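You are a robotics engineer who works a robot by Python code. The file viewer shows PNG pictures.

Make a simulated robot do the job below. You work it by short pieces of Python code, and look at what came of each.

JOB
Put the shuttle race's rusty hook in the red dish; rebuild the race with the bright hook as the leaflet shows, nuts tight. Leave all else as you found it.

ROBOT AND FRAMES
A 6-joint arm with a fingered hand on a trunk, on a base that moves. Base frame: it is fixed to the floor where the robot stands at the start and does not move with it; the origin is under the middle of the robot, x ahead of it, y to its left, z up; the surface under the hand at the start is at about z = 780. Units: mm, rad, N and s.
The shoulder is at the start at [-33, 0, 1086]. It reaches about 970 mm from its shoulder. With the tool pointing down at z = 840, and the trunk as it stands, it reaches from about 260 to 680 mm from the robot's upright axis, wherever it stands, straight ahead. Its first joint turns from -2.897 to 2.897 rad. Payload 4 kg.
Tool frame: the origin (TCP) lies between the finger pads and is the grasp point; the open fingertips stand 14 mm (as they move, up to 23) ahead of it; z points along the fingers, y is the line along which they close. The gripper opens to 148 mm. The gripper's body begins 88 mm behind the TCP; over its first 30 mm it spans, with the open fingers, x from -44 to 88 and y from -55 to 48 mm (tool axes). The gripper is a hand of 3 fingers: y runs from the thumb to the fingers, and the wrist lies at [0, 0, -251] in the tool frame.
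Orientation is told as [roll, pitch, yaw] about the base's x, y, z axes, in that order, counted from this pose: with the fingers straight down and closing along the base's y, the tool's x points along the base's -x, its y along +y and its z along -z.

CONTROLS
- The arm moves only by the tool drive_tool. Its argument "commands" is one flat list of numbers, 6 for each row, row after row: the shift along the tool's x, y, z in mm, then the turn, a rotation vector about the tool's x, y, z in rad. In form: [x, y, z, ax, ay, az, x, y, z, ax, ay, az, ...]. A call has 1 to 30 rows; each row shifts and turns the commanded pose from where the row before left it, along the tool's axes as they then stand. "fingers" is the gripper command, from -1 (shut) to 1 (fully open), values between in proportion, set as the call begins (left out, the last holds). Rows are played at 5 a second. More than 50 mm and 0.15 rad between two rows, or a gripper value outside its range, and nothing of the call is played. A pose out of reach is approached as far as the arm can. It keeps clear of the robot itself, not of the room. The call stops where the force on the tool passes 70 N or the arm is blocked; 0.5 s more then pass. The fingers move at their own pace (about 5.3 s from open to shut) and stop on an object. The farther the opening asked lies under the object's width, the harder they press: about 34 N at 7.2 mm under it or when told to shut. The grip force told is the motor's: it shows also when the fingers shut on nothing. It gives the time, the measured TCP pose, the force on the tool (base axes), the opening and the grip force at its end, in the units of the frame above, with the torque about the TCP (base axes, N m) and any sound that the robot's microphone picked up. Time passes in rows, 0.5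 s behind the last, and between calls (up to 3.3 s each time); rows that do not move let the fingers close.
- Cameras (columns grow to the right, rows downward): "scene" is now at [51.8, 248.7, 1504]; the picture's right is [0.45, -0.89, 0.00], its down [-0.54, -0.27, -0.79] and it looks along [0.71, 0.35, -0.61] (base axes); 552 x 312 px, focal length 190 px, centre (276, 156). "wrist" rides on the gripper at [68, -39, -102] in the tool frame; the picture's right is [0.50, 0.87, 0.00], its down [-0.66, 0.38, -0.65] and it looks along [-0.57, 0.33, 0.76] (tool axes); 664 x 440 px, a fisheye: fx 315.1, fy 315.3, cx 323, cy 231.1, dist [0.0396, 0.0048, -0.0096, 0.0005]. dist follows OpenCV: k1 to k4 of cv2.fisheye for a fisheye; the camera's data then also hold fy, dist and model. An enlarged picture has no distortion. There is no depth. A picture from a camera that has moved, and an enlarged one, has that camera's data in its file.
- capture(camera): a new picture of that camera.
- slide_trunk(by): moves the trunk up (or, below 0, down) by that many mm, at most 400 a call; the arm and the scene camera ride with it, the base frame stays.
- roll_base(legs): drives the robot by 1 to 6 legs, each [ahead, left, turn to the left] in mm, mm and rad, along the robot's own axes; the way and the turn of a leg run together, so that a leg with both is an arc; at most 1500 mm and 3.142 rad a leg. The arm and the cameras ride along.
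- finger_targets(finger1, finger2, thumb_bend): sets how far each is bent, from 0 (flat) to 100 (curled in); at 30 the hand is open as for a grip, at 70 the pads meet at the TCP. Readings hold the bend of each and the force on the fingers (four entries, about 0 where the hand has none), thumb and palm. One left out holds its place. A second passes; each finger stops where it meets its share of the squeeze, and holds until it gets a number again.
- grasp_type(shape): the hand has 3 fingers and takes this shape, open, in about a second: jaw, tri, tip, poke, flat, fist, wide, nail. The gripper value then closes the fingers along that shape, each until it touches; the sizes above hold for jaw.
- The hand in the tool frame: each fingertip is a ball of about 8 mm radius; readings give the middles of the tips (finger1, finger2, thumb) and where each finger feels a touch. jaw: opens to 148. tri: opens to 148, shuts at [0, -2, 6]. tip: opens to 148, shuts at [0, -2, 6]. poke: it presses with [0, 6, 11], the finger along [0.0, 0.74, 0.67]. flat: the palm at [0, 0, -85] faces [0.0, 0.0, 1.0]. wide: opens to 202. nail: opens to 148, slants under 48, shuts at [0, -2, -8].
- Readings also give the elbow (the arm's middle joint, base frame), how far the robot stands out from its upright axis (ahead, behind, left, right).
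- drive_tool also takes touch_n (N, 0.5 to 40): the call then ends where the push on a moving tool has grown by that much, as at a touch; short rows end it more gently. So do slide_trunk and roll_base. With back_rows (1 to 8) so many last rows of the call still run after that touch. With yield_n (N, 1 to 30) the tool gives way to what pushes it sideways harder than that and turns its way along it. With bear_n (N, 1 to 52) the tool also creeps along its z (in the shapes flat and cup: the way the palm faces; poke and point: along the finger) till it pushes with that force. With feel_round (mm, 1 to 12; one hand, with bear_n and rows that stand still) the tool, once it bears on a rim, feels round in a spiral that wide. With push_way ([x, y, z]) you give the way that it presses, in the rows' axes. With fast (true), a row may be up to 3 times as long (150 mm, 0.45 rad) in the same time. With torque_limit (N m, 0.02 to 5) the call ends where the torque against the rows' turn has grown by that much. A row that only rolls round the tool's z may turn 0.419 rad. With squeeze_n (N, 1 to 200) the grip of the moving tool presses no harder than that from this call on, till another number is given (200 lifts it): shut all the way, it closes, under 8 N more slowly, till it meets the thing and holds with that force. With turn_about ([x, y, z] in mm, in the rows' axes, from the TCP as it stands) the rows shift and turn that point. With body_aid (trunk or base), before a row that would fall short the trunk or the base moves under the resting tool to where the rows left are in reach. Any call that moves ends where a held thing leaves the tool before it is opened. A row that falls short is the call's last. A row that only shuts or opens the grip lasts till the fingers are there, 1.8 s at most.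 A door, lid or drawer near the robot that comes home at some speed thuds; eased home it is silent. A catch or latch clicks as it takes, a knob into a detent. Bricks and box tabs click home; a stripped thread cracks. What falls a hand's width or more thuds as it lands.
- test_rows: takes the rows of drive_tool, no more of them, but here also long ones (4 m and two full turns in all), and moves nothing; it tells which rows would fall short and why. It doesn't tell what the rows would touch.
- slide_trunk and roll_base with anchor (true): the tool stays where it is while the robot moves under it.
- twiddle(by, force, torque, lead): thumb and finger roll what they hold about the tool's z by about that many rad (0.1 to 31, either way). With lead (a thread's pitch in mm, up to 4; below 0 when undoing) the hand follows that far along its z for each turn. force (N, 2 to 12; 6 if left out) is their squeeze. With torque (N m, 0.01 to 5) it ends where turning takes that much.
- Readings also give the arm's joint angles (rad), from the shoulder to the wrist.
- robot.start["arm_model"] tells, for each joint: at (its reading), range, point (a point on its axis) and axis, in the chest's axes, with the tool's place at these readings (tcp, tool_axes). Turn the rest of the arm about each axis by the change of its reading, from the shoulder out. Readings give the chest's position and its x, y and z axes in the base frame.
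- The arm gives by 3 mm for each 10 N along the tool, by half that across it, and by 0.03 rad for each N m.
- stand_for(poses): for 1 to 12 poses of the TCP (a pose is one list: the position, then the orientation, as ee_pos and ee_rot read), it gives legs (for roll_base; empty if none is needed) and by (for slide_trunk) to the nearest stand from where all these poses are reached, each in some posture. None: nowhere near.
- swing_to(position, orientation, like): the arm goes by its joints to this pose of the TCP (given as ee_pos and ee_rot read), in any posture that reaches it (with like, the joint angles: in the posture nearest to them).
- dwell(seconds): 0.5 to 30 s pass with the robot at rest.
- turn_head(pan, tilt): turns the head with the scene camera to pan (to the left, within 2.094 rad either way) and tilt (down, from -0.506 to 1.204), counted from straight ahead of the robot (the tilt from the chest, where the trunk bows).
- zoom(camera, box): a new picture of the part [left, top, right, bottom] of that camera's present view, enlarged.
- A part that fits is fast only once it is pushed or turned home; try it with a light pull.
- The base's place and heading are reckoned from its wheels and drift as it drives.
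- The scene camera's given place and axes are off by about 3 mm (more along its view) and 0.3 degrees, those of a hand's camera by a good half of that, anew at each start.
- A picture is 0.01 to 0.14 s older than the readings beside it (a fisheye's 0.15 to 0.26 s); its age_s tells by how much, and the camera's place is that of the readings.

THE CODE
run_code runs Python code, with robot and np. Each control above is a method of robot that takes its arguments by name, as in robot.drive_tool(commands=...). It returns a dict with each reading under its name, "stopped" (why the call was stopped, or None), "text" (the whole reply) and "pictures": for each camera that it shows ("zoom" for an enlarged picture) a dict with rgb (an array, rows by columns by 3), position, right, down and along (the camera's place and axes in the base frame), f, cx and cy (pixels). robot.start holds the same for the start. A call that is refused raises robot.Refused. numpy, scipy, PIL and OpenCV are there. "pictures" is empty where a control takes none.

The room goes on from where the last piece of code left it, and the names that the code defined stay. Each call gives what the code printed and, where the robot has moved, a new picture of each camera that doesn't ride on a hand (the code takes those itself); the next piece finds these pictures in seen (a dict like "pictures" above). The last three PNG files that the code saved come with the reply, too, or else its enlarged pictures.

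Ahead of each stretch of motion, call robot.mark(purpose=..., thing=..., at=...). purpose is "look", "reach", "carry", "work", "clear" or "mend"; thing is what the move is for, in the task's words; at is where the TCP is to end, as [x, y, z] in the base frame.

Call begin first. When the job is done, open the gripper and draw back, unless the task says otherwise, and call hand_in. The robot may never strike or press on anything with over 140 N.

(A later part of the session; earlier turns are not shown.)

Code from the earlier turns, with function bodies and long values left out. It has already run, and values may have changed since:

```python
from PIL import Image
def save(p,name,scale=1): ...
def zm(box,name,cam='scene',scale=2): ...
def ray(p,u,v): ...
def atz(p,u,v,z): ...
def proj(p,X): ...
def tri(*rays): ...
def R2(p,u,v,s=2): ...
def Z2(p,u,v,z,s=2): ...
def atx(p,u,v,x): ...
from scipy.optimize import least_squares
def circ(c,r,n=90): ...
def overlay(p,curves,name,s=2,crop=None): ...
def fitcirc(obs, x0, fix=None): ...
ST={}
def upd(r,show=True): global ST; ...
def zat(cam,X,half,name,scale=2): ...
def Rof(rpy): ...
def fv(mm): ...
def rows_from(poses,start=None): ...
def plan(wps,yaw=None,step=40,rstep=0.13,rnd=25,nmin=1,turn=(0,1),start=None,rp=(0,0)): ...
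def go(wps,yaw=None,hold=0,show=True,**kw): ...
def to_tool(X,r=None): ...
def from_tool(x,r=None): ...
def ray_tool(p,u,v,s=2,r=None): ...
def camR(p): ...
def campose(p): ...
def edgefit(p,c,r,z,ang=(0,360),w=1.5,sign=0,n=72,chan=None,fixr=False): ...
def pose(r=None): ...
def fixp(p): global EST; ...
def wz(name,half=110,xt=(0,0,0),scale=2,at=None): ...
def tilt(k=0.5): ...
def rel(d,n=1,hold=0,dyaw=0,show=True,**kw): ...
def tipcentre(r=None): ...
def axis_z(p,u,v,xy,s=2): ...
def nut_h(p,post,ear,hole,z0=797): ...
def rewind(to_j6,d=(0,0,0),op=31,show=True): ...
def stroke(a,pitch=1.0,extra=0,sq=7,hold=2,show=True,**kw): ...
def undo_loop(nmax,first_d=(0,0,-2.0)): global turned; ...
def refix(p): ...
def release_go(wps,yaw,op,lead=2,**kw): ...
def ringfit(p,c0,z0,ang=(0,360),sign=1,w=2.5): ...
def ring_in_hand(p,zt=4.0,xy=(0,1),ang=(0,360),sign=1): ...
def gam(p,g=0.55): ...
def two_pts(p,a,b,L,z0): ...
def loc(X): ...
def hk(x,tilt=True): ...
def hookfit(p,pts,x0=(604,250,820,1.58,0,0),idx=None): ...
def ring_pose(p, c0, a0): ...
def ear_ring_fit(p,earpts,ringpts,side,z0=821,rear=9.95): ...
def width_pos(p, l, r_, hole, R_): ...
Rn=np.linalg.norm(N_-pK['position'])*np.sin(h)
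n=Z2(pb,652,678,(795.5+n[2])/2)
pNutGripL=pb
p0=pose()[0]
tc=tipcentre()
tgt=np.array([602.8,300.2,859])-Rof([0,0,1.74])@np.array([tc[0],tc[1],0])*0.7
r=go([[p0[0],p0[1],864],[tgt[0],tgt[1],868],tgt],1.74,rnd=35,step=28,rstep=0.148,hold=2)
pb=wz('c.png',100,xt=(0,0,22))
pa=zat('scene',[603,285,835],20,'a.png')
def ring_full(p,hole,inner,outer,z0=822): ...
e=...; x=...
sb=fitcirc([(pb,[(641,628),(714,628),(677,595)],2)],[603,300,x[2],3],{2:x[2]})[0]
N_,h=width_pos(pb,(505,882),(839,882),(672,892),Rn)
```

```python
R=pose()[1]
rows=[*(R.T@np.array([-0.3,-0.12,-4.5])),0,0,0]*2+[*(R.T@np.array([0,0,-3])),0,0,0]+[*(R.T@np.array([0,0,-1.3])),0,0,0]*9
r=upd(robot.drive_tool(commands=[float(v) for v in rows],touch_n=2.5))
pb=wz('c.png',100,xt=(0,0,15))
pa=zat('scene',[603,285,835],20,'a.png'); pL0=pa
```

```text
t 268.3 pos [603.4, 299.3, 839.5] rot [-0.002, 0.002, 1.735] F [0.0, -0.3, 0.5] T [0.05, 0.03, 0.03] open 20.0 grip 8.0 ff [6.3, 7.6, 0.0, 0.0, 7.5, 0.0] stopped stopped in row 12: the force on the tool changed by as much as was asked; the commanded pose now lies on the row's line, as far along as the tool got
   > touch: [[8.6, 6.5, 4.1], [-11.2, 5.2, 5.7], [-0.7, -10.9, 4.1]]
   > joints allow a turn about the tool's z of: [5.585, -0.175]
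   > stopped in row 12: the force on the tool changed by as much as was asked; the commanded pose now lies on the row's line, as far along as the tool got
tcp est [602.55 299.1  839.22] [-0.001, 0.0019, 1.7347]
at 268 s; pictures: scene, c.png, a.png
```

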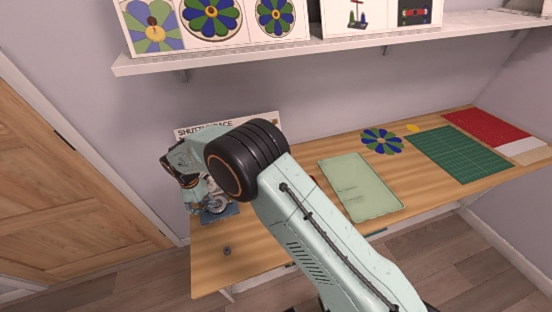

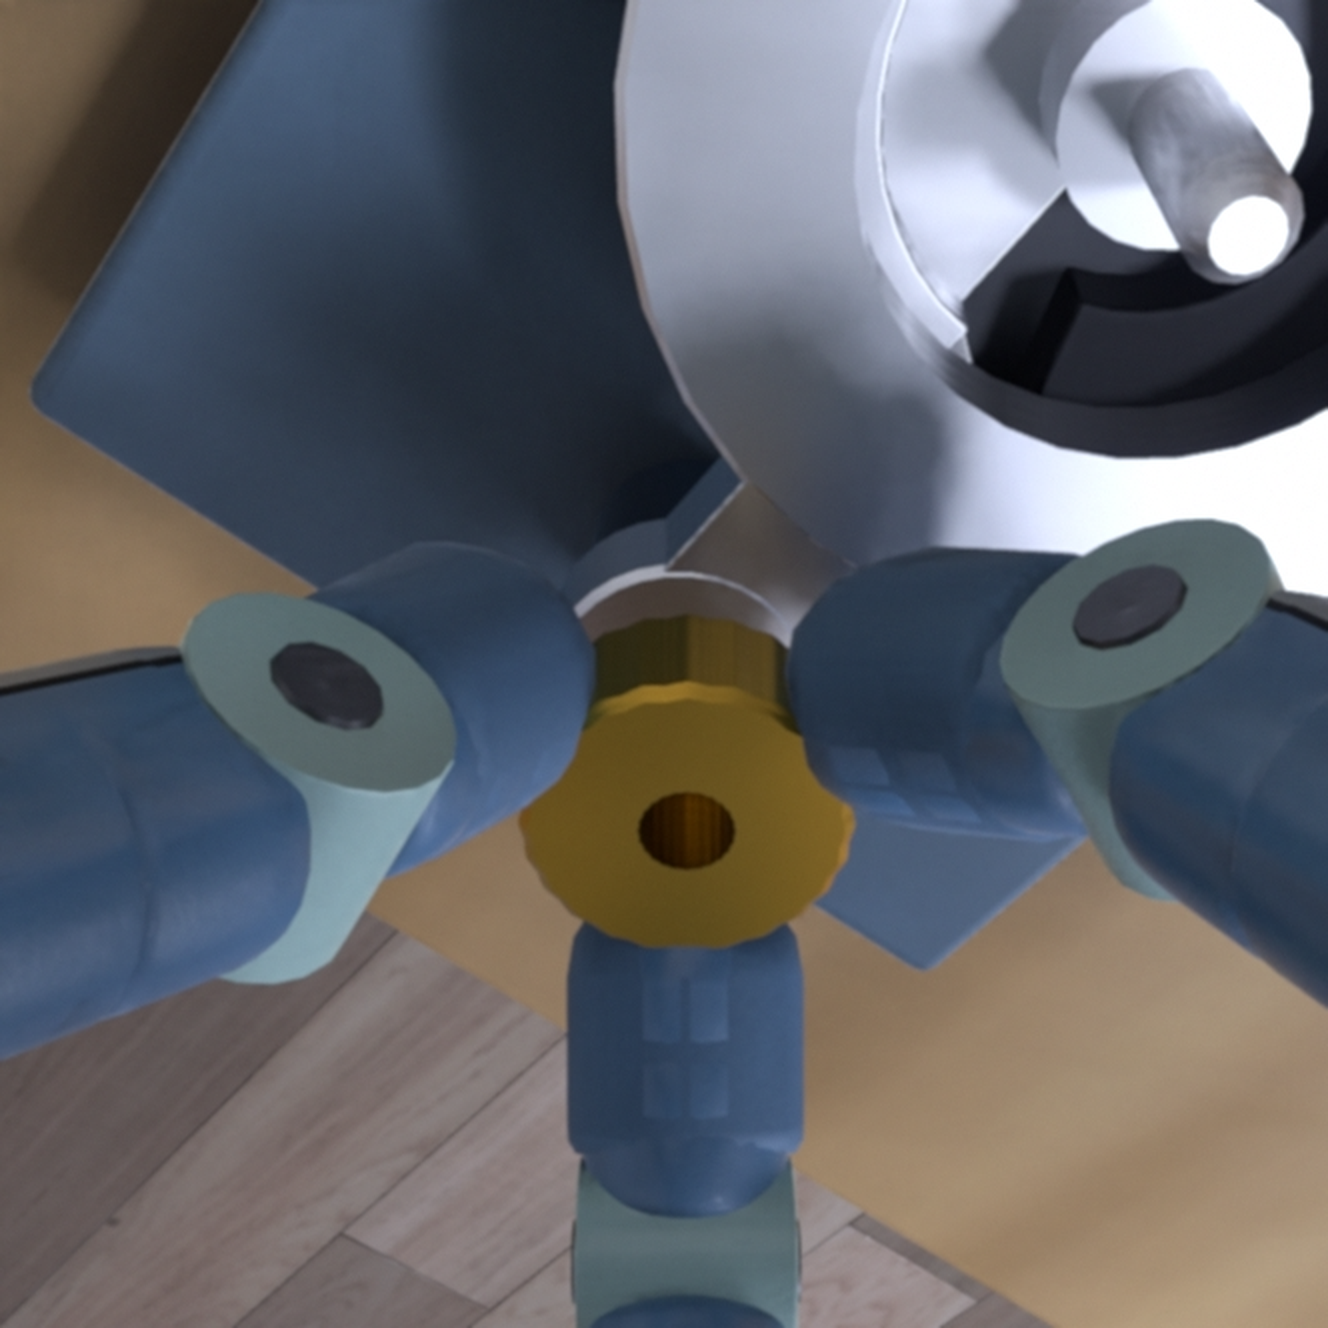

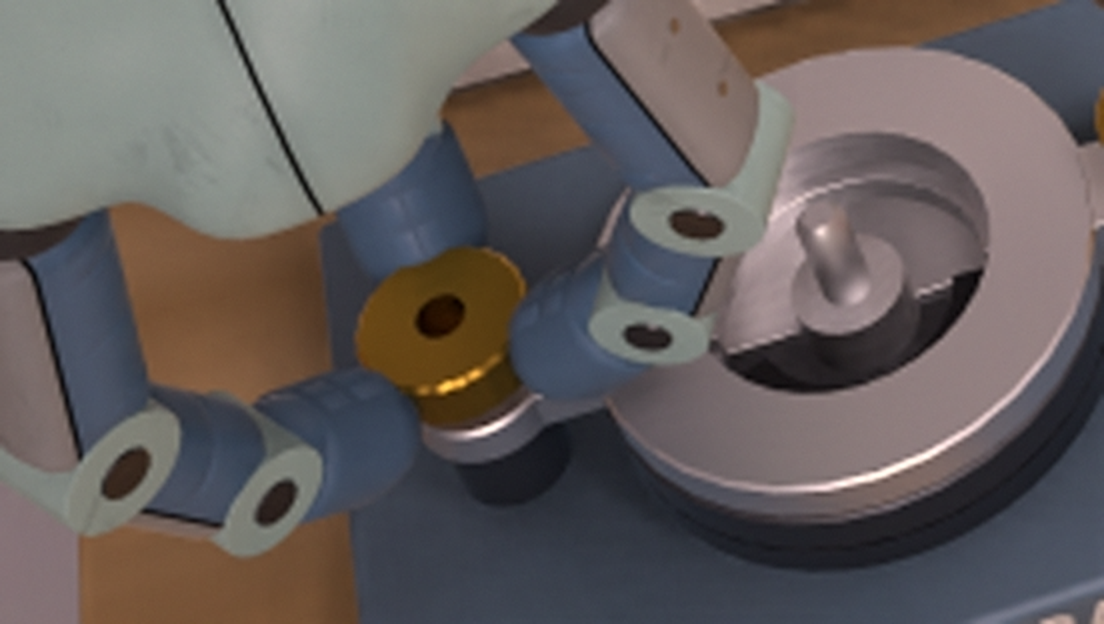

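```python
robot.mark(purpose='work',thing='left nut',at=[603,300,836])
r=stroke(5.38,extra=0.4,sq=8,turn_about=[0,-0.5,0],torque_limit=0.15); turned=5.38
assert not r['stopped']
PL=[]
for i in range(2):
    r=rewind(-2.7,d=pose()[1]@np.array([0,-0.4,-1.5]) if i==0 else (0,0,0),show=False)
    PL.append(zat('scene',[603,285,835],20,'a.png'))
    r=stroke(5.39,sq=8,torque_limit=0.12); turned+=5.39
    if r['stopped']: break
if not r['stopped']:
    r=rewind(-2.7); PL.append(zat('scene',[603,285,835],20,'a.png'))
pb=wz('c.png',100,xt=(0,0,15))
A=np.hstack([p['rgb'][110:260,165:295] for p in [pL0]+PL]); Image.fromarray(A.astype('uint8')).resize((A.shape[1]*3,450),Image.LANCZOS).save('a.png')
```

```text
t 271.4 pos [603.6, 298.5, 838.5] rot [-0.003, 0.007, 2.636] F [0.6, 2.8, 1.1] T [0.01, -0.03, 0.03] open 20.9 grip 8.1 ff [5.4, 7.2, 0.0, 0.1, 8.5, 0.0] stopped None
   > mean force: [0.49, 2.3, 0.9]
   > touch: [[7.9, 4.9, 5.0], [-11.0, 3.4, 5.4], [0.0, -11.5, 5.0]]
   > joints allow a turn about the tool's z of: [0.175, -5.585]
t 280.0 pos [604.0, 299.8, 838.6] rot [-0.002, 0.004, 2.648] F [1.4, 0.6, 0.3] T [-0.01, -0.01, 0.02] open 19.4 grip 5.5 ff [7.0, 6.4, 0.1, 0.0, 7.5, 0.1] stopped None
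   > mean force: [1.03, 1.8, 0.58]
   > touch: [[8.3, 5.4, 4.1], [-11.7, 6.1, 5.2], [1.6, -10.9, 5.3]]
   > joints allow a turn about the tool's z of: [0.349, -5.585]
t 288.0 pos [604.3, 297.5, 835.3] rot [-0.008, 0.002, 2.63] F [3.2, 2.6, -0.2] T [0.04, 0.02, 0.04] open 17.3 grip 7.6 ff [5.8, 7.8, 0.0, 0.1, 10.0, 0.0] stopped None
   > mean force: [2.75, 1.36, 0.43]
   > touch: [[8.4, 4.6, 4.3], [-11.5, 4.7, 6.6], [-1.1, -12.5, 6.4]]
   > joints allow a turn about the tool's z of: [0.175, -5.585]
t 292.1 pos [603.2, 299.4, 836.6] rot [-0.003, -0.003, 1.751] F [0.2, 0.2, 0.2] T [-0.02, 0.0, 0.0] open 30.1 grip 0.1 ff [0.0, 0.1, 0.0, 0.0, 0.0, 0.0] stopped None
   > joints allow a turn about the tool's z of: [5.585, -0.175]
tcp est [602.39 299.79 836.43] [-0.0032, -0.0042, 1.7503]
at 292 s; pictures: scene, c.png, a.png
```

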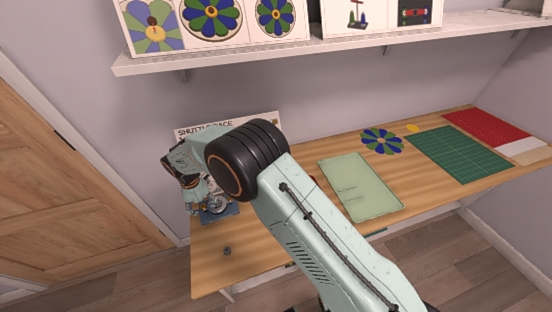

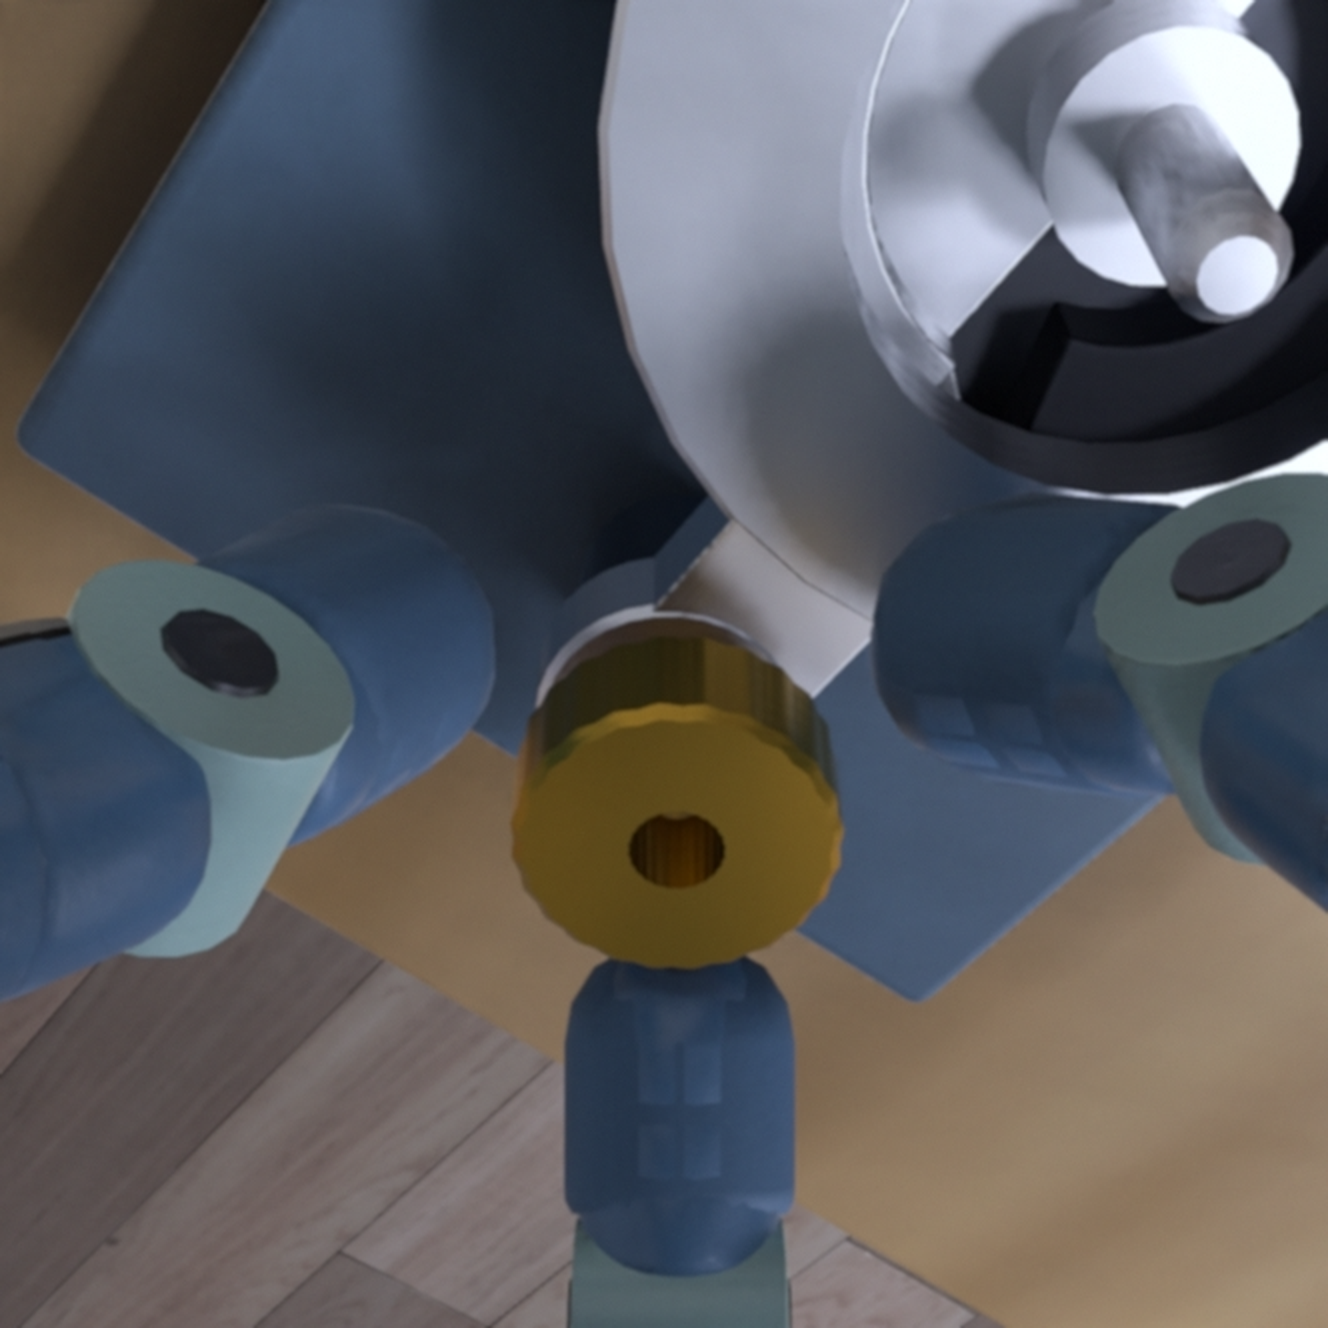

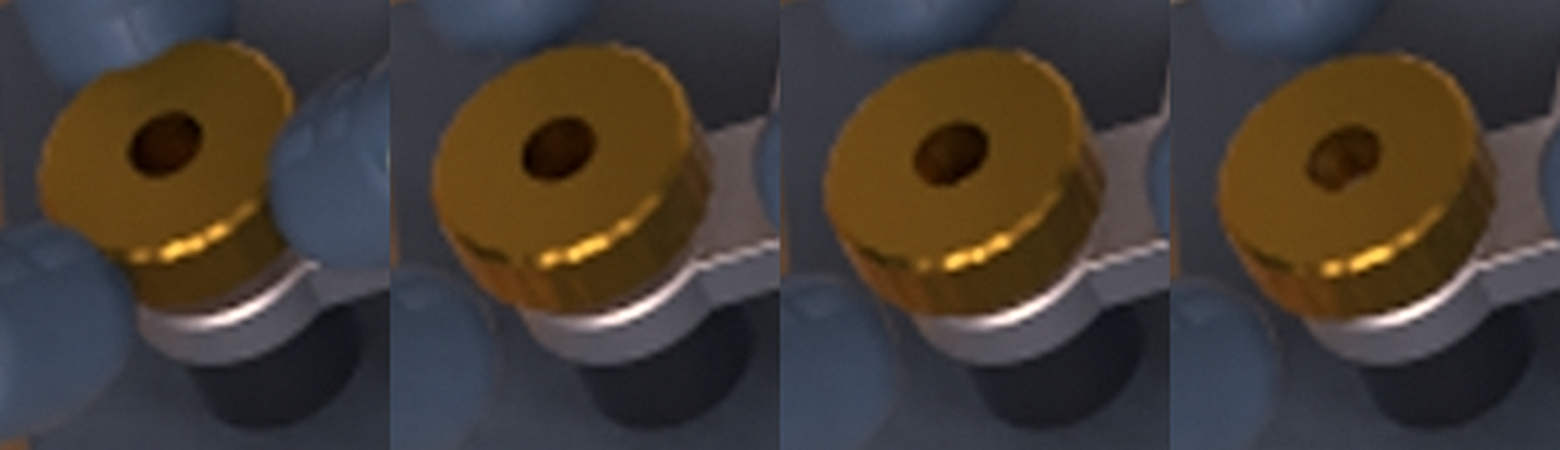

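```python
r=rel([0.3,0.3,1.0],show=False)
rows=[0.]*6+[0,0,0.033,0,0,0.207]*26
r=upd(robot.drive_tool(commands=rows,fingers=-1,squeeze_n=10,torque_limit=0.12)); print(ST['joint angles'],tipcentre())
if r['stopped'] and r['joint angles'][6]<2.6:
    r=upd(robot.drive_tool(commands=[0.]*6+[0,0,0,0,0,0.025]*10,fingers=-1,squeeze_n=13,torque_limit=0.08)); print(ST['joint angles'],tipcentre())
    print([robot.dwell(seconds=0.5)['ft_torque'][2] for i in range(2)])
pb=wz('c.png',90,xt=(0,0,5))
pa=zat('scene',[603,270,835],24,'a.png')
```

```text
t 298.7 pos [604.1, 300.4, 836.1] rot [0.004, 0.003, -2.51] F [1.9, 1.9, -0.4] T [0.01, -0.02, 0.17] open 18.0 grip 9.4 ff [8.3, 10.4, 0.0, 0.0, 9.2, 0.0] stopped stopped in row 23: the torque grew by the amount asked; the commanded pose is now the measured one
   > touch: [[8.4, 4.7, 5.3], [-10.3, 5.4, 5.4], [-0.3, -11.9, 6.3]]
   > joints allow a turn about the tool's z of: [1.396, -4.538]
   > stopped in row 23: the torque grew by the amount asked; the commanded pose is now the measured one
[-0.555, 0.796, 0.0, 1.323, -0.113, 0.883, 1.559] [-1.29 -0.69 15.87]
t 302.6 pos [603.8, 299.9, 836.4] rot [0.003, 0.011, -2.752] F [2.7, -0.1, 0.5] T [0.0, -0.03, 0.21] open 18.1 grip 13.5 ff [10.6, 14.6, 0.0, 0.1, 13.4, 0.1] stopped None
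   > touch: [[8.0, 3.6, 5.3], [-11.5, 5.4, 6.7], [-0.4, -11.2, 5.3]]
   > joints allow a turn about the tool's z of: [1.047, -4.712]
[-0.553, 0.794, 0.0, 1.328, -0.115, 0.876, 1.803] [-1.33 -0.92 15.65]
[0.23, 0.22]
tcp est [603.76 299.94 835.76] [0.0035, 0.0092, -2.752]
at 304 s; pictures: scene, c.png, a.png
```

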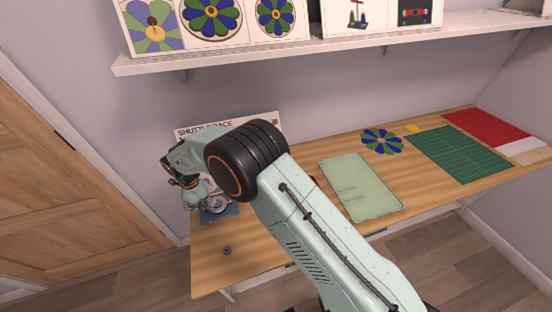

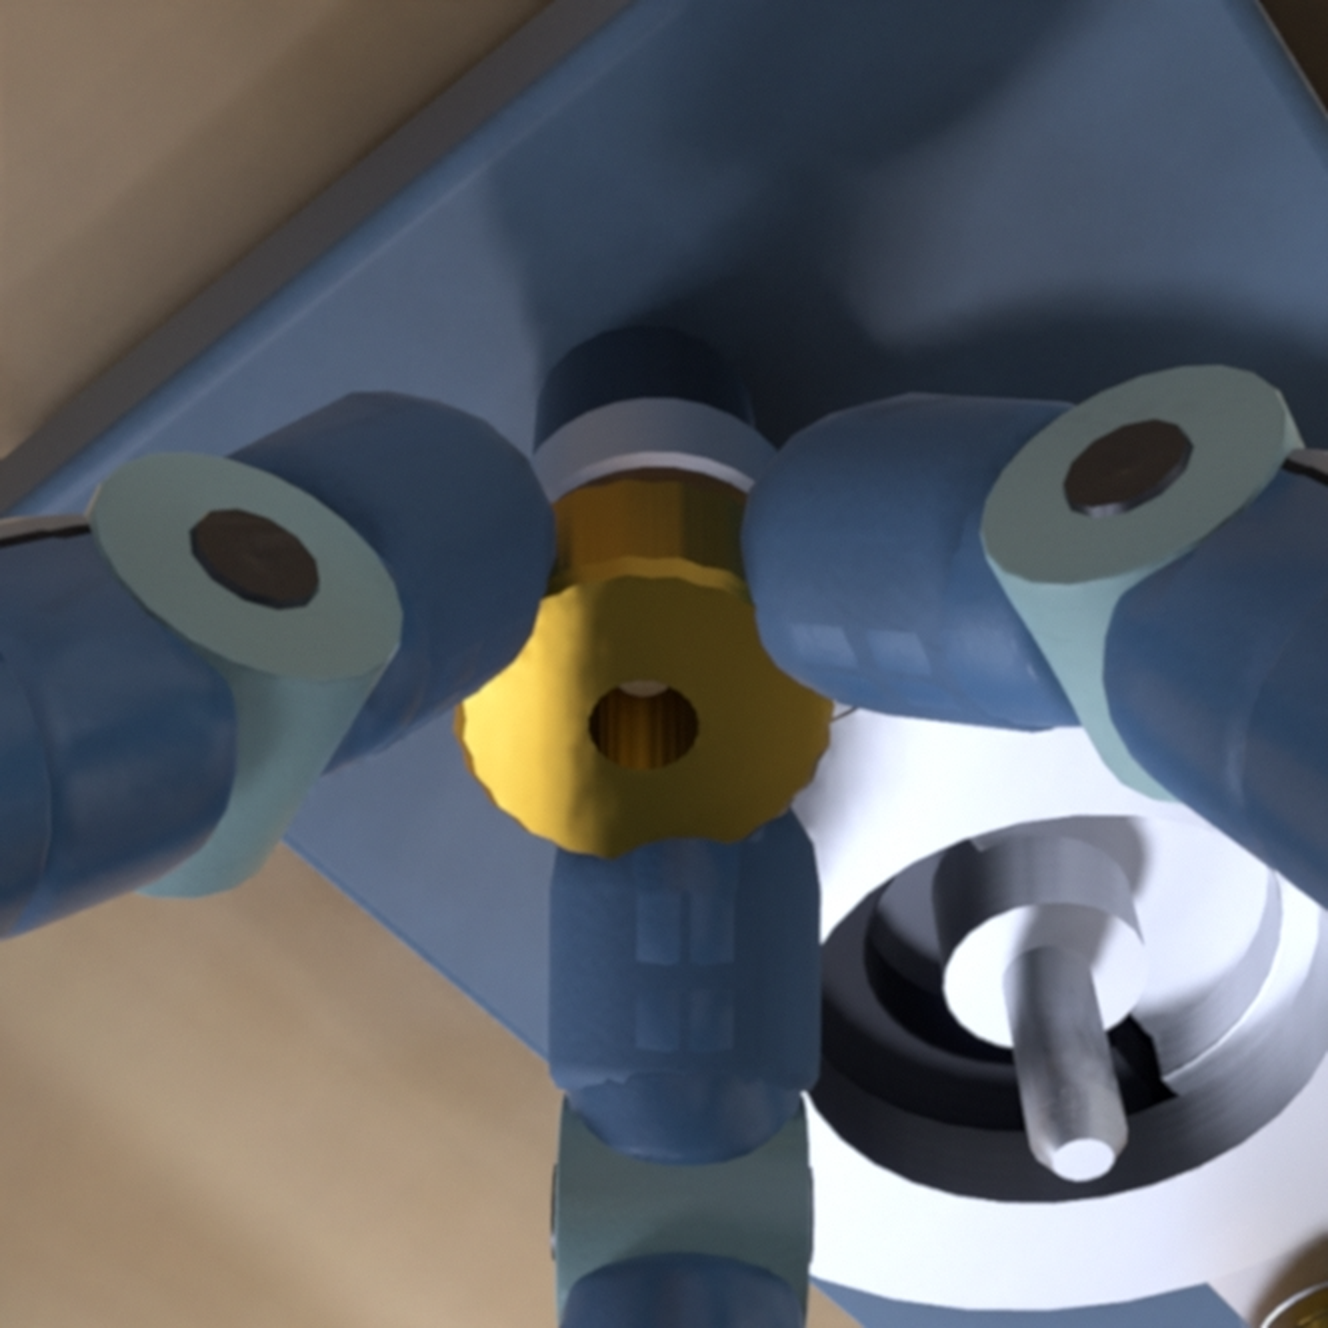

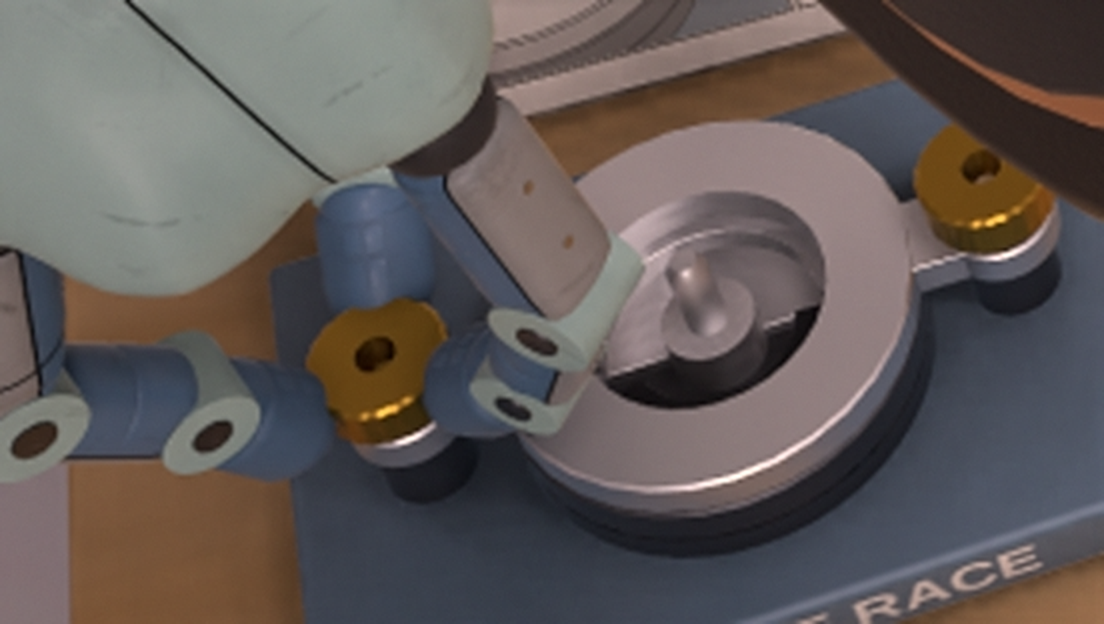

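```python
robot.mark(purpose='clear',thing='left nut',at=[603,300,840])
r=upd(robot.drive_tool(commands=[0]*6,fingers=fv(38)))
robot.mark(purpose='reach',thing='bobbin case',at=[429,245.2,800])
p0=pose()[0]
r=go([[p0[0],p0[1],872],[433,247,858],[429,245.2,819]],-2.603,rnd=32,step=32,hold=2,turn=(0.1,1))
pb=wz('a.png',100,xt=(0,0,20))
```

```text
t 304.6 pos [602.8, 300.0, 836.8] rot [0.002, 0.01, -2.761] F [0.1, -0.4, -0.1] T [0.02, 0.0, -0.05] open 39.6 grip 0.2 ff [0.1, 0.0, 0.0, 0.0, 0.1, 0.0] stopped None
   > mean force: [1.17, -0.07, 0.12]
   > joints allow a turn about the tool's z of: [1.047, -4.712]
t 307.2 pos [427.9, 245.9, 819.9] rot [0.001, -0.005, -2.605] F [0.4, 0.1, -0.2] T [0.03, 0.0, 0.0] open 39.2 grip 0.0 ff [0.0, 0.0, 0.0, 0.0, 0.0, 0.1] stopped None
   > mean force: [-0.02, -0.07, -0.45]
   > joints allow a turn about the tool's z of: [1.047, -4.887]
tcp est [428.45 245.55 820.46] [0.0023, -0.0034, -2.6042]
at 307 s; pictures: scene, a.png
```

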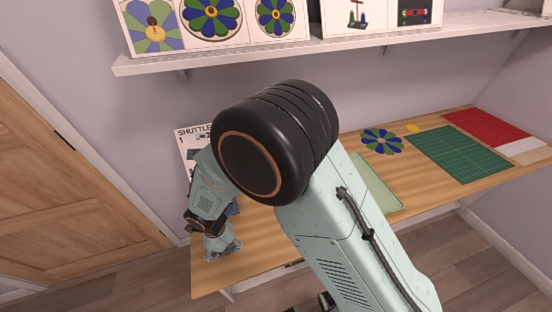

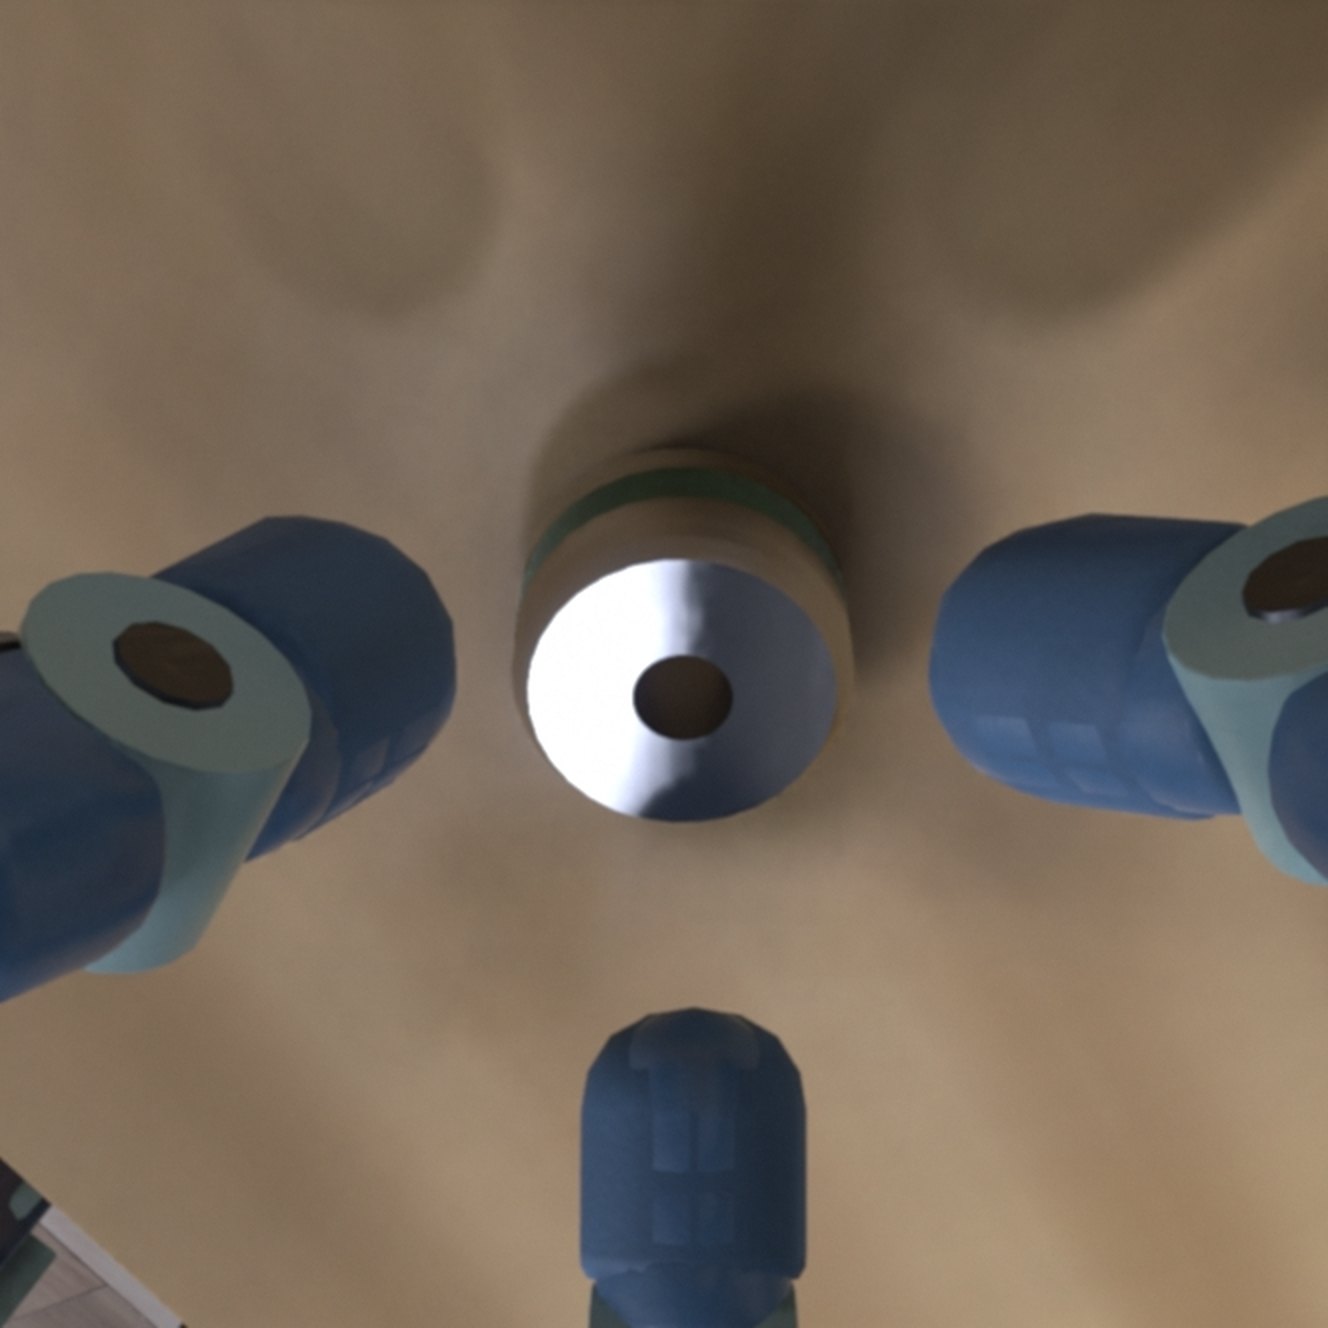

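```python
c,e,q=edgefit(pb,Z2(pb,683,697,797)[:2],12.0,797,sign=-1,w=0.7,chan=(-0.5,0,1)); x,e2=fitcirc([(pb,q,1)],[*c[:2],797,12],{3:11.98}); print(c,e,x,e2)
print(fitcirc([(pb,[(527,692),(683,559),(837,692),(683,822)],2)],[429,245,797,12],{3:11.98}))
assert abs(x[2]-797)<2.5
r=go([[x[0],x[1],x[2]+3.8]],-2.603,step=10,rp=tilt(0.5),hold=2)
pb=wz('a.png',90,xt=(0,0,5))
c,e,q=edgefit(pb,pb['tcp'][:2],12.0,pb['tcp'][2]-3.8,sign=-1,w=1.8,chan=(-0.5,0,1)); x,e2=fitcirc([(pb,q,1)],[*c[:2],797,12],{3:11.98}); print(c,e,x,e2,to_tool(x[:3]))
```

```text
[427.65 245.39  12.15] 0.03 [428.1  246.21 798.26  11.98] 0.14
(array([428.27, 246.36, 798.77,  11.98]), 0.03)
t 308.1 pos [428.5, 248.0, 803.5] rot [0.003, -0.004, -2.606] F [0.4, 0.9, -0.7] T [-0.01, 0.0, 0.02] open 39.2 grip 0.0 ff [0.0, 0.0, 0.1, 0.1, 0.1, 0.1] stopped None
   > mean force: [0.06, 0.17, -0.2]
   > joints allow a turn about the tool's z of: [1.047, -4.887]
tcp est [428.16 247.31 802.25] [0.0005, -0.0042, -2.6044]
[428.   247.63  12.02] 0.03 [428.39 248.18 799.23  11.98] 0.22 [ 0.65 -0.63  3.01]
at 308 s; pictures: scene, a.png
```

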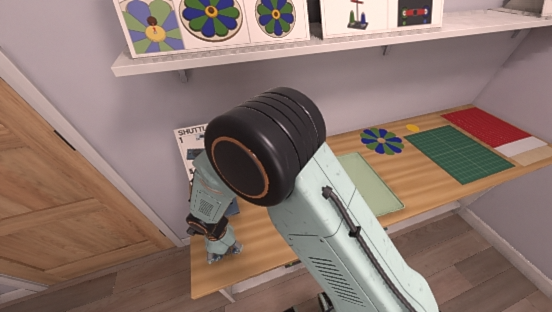

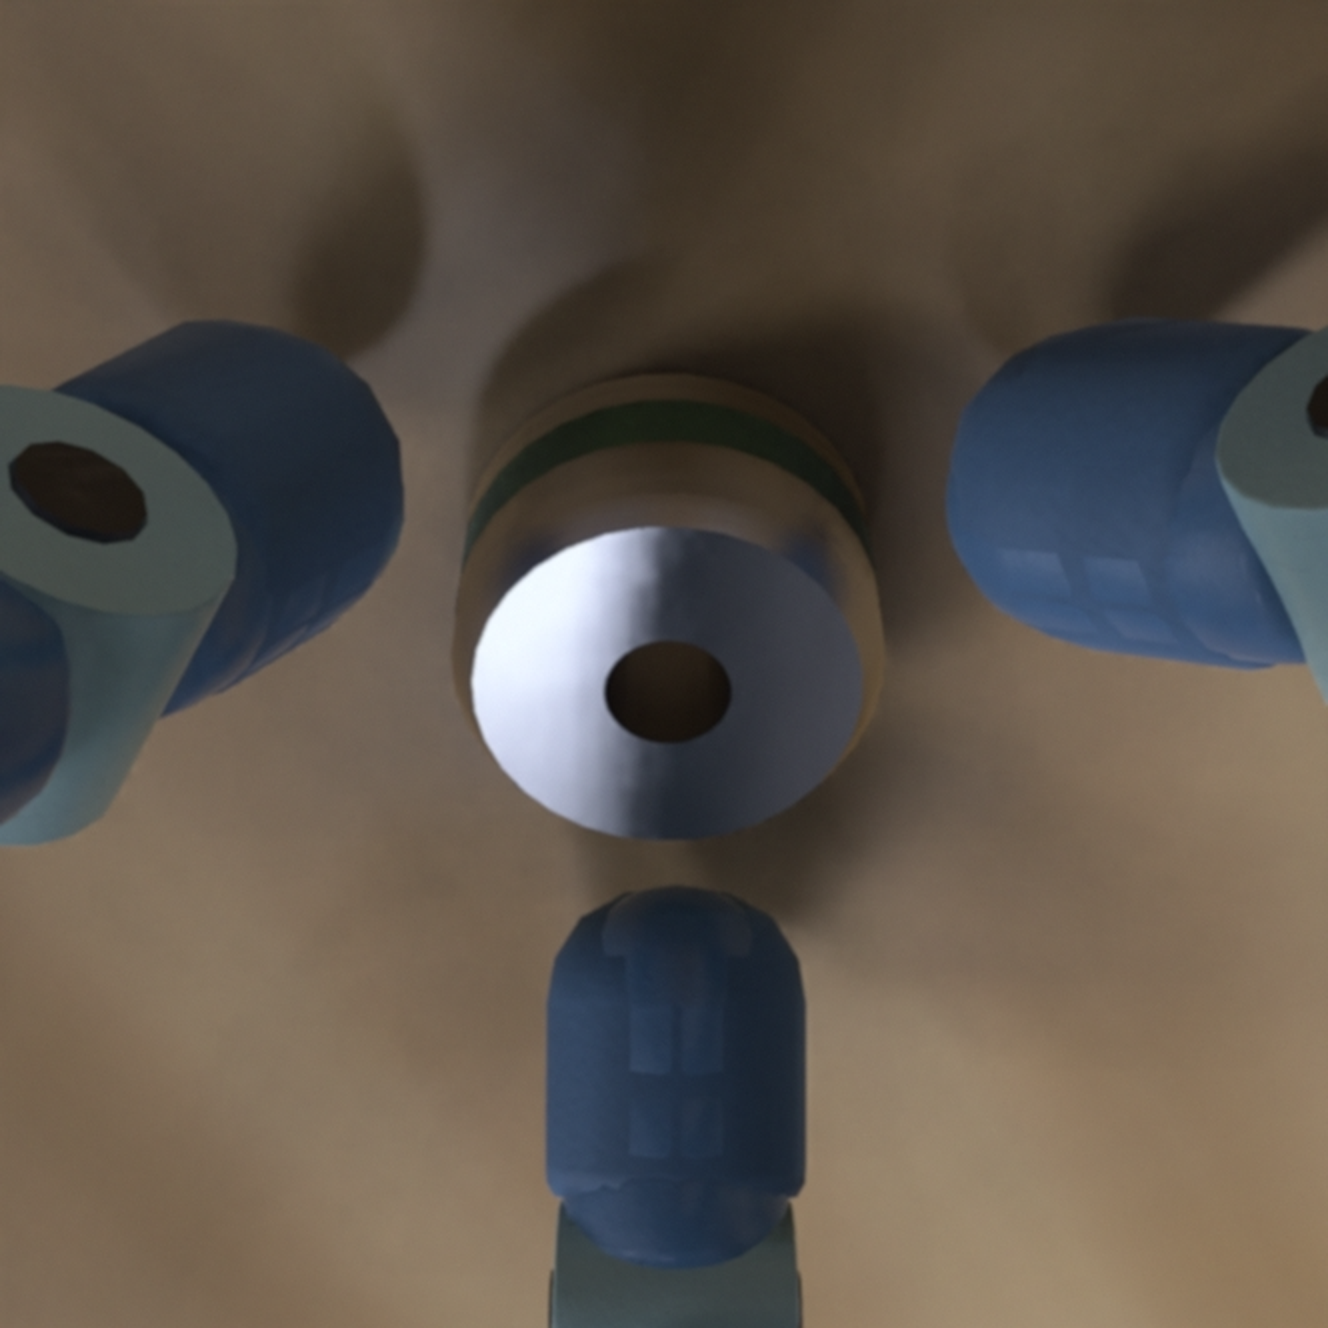

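```python
r=upd(robot.drive_tool(commands=[0]*12,fingers=-1,squeeze_n=8)); print(r['fingertips'],tipcentre())
assert 18<r['opening']<27
robot.mark(purpose='carry',thing='bobbin case',at=[603.7,249.9,836])
r=upd(robot.drive_tool(commands=[0,0,-4,0,0,0, 0,0,-8,0,0,0]))
assert 18<r['opening']<27 and not r['stopped']
p0=pose()[0]
r=go([[p0[0]+3,p0[1],874],[603.7,249.9,878],[603.7,249.9,870]],-2.603,rnd=40,step=30,hold=2)
pb=wz('c.png',110,xt=(0,0,32))
pa=zat('scene',[603,248,840],24,'a.png')
```

```text
t 309.5 pos [428.4, 247.9, 803.5] rot [0.003, -0.004, -2.606] F [0.5, 0.1, 1.0] T [0.0, 0.0, 0.01] open 22.6 grip 5.6 ff [4.2, 4.8, 0.0, 0.1, 4.7, 0.0] stopped None
   > mean force: [0.22, -0.03, 0.09]
   > touch: [[11.2, 5.3, 4.6], [-12.1, 6.0, 5.5], [-0.8, -13.1, 5.8]]
   > joints allow a turn about the tool's z of: [1.047, -4.887]
[[16.0, 9.1, 4.8], [-17.4, 9.8, 5.6], [0.2, -18.5, 6.5]] [-0.89  0.45 18.98]
t 310.3 pos [427.3, 245.9, 814.5] rot [0.001, -0.005, -2.603] F [-0.5, -0.2, -0.6] T [0.01, -0.03, 0.04] open 22.6 grip 5.6 ff [4.1, 4.8, 0.0, 0.0, 4.6, 0.0] stopped None
   > touch: [[11.1, 5.6, 4.9], [-11.8, 5.6, 6.2], [-1.0, -12.6, 6.2]]
   > joints allow a turn about the tool's z of: [1.047, -4.887]
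t 312.8 pos [605.7, 249.6, 869.5] rot [-0.007, -0.002, -2.605] F [-0.5, 0.5, -0.1] T [0.0, 0.02, -0.01] open 23.4 grip 7.6 ff [5.4, 6.8, 0.0, 0.0, 7.1, 0.0] stopped None
   > mean force: [0.35, 0.14, -0.73]
   > touch: [[11.3, 6.1, 4.5], [-11.8, 4.7, 4.7], [-0.7, -13.0, 4.8]]
   > joints allow a turn about the tool's z of: [1.396, -4.538]
tcp est [605.67 249.12 869.39] [-0.0066, -0.002, -2.6043]
at 313 s; pictures: scene, c.png, a.png
```

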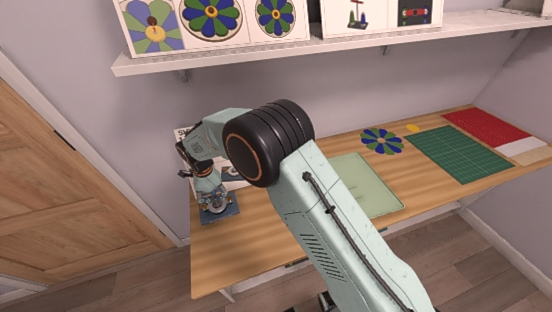

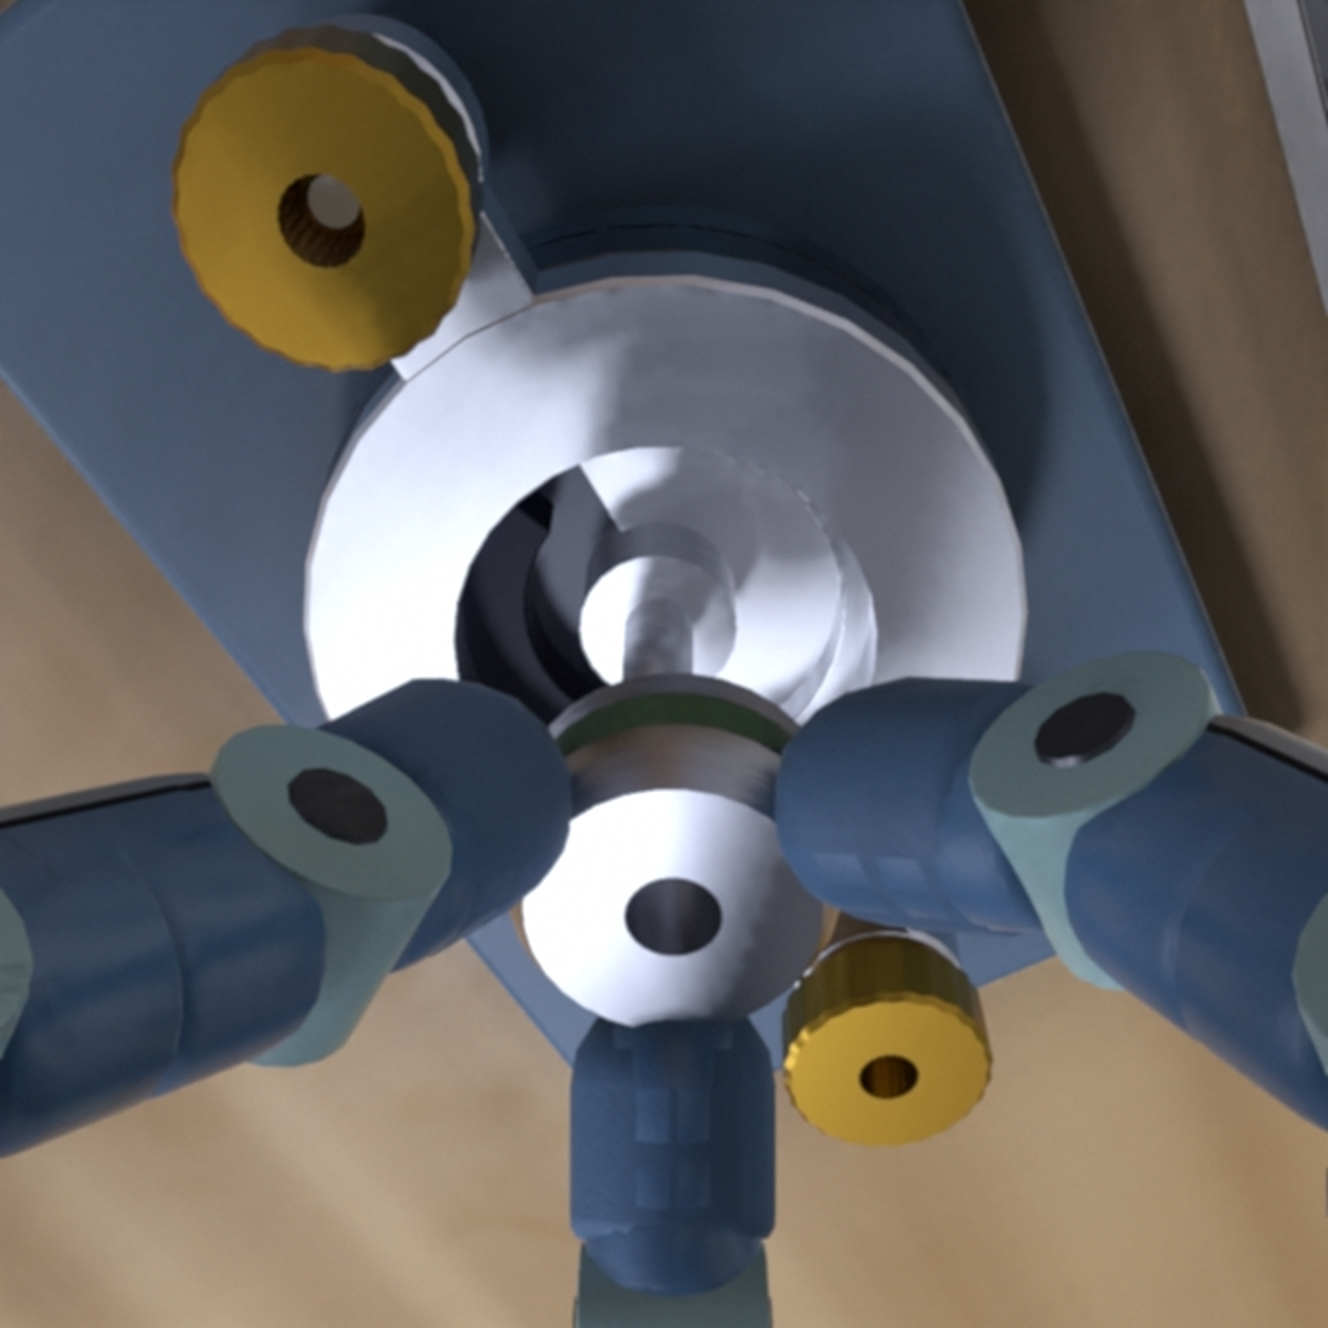

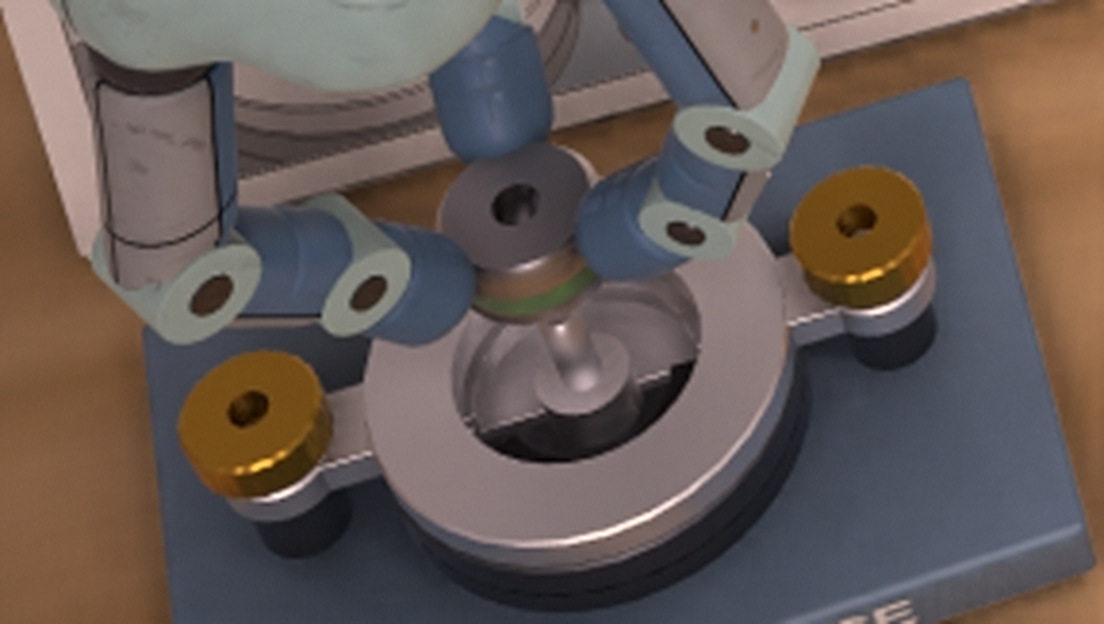

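```python
m,ang=two_pts(pb,(888,1077),(321,221),102,835); print('nuts',m,ang)
zr=m[2]-13.7; zh=zr-7.5+2.0
print('ring',fitcirc([(pb,[(454,640),(877,640),(665,446),(520,500),(805,495)],2)],[604,250,822,21],{3:20.95}))
hub=fitcirc([(pb,[(579,627),(736,627),(657,556),(602,578),(600,675),(716,675)],2)],[604,250,zh,8],{2:zh})[0]; print('hub',hub)
b,e=fitcirc([(pb,[(522,910),(824,910),(673,789),(590,1007),(757,1007)],2)],[604,250,866,12],{3:11.98}); print('bobbin',b,e,to_tool(b[:3]),Z2(pb,673,916,b[2]))
print('offset',hub[:2]-b[:2],'drop',b[2]-(zr+10.7))
ms=(Z2(pa,856,220,837)+Z2(pa,247,410,837))/2; print('scene: mid nuts',ms,'hub',Z2(pa,582,374,837-(m[2]-zh)),'bobbin',Z2(pa,515,205,837+b[2]-m[2]))
dv=(b[:2]-pb['position'][:2]); dv/=np.linalg.norm(dv)
print('bottom edge px',[(proj(pb,[*(b[:2]-13.15*dv),b[2]-h])[0]+.5)*2 for h in (15.8,)])
```

```text
nuts [603.89 249.74 836.  ] 90.78663323086606
ring (array([604.91, 250.01, 823.17,  20.95]), 0.05)
hub [603.88 249.94 816.8    7.99]
bobbin [605.5  249.11 865.73  11.98] 0.11 [-0.15 -0.05  3.66] [605.45 249.01 865.73]
offset [-1.62  0.84] drop 32.73649496553105
scene: mid nuts [604.8  247.81 837.  ] hub [604.34 247.83 817.8 ] bobbin [607.48 247.66 866.74]
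bottom edge px [array([675.36, 672.02])]
at 313 s; pictures: none, as the robot has not moved
```

```python
R=pose()[1]
rv=R.T@np.array([0.004,0.001,0])
rows=[*(R.T@np.array([-0.9,0.33,-4.5])),*(rv/2)]*2+[*(R.T@np.array([0,0,-3])),0,0,0]+[*(R.T@np.array([0,0,-1.4])),0,0,0]*5+[*(R.T@np.array([0,0,-3.5])),0,0,0]*3+[*(R.T@np.array([0,0,-1.3])),0,0,0]*6
r=upd(robot.drive_tool(commands=[float(v) for v in rows],touch_n=2.8))
pb=wz('c.png',130,xt=(0,0,10))
pa=zat('scene',[603,248,840],24,'a.png')
```

```text
t 316.6 pos [602.5, 251.3, 836.2] rot [-0.005, 0.001, -2.606] F [-0.2, -0.4, 0.8] T [0.01, -0.03, 0.02] open 23.3 grip 7.9 ff [5.5, 7.4, 0.1, 0.0, 7.9, 0.0] stopped stopped in row 16: the force on the tool changed by as much as was asked; the commanded pose now lies on the row's line, as far along as the tool got
   > touch: [[10.8, 5.8, 4.9], [-11.9, 5.2, 5.2], [-1.4, -13.0, 4.6]]
   > joints allow a turn about the tool's z of: [1.396, -4.538]
   > stopped in row 16: the force on the tool changed by as much as was asked; the commanded pose now lies on the row's line, as far along as the tool got
tcp est [602.46 250.98 835.49] [-0.0063, -0.002, -2.6051]
at 317 s; pictures: scene, c.png, a.png
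```

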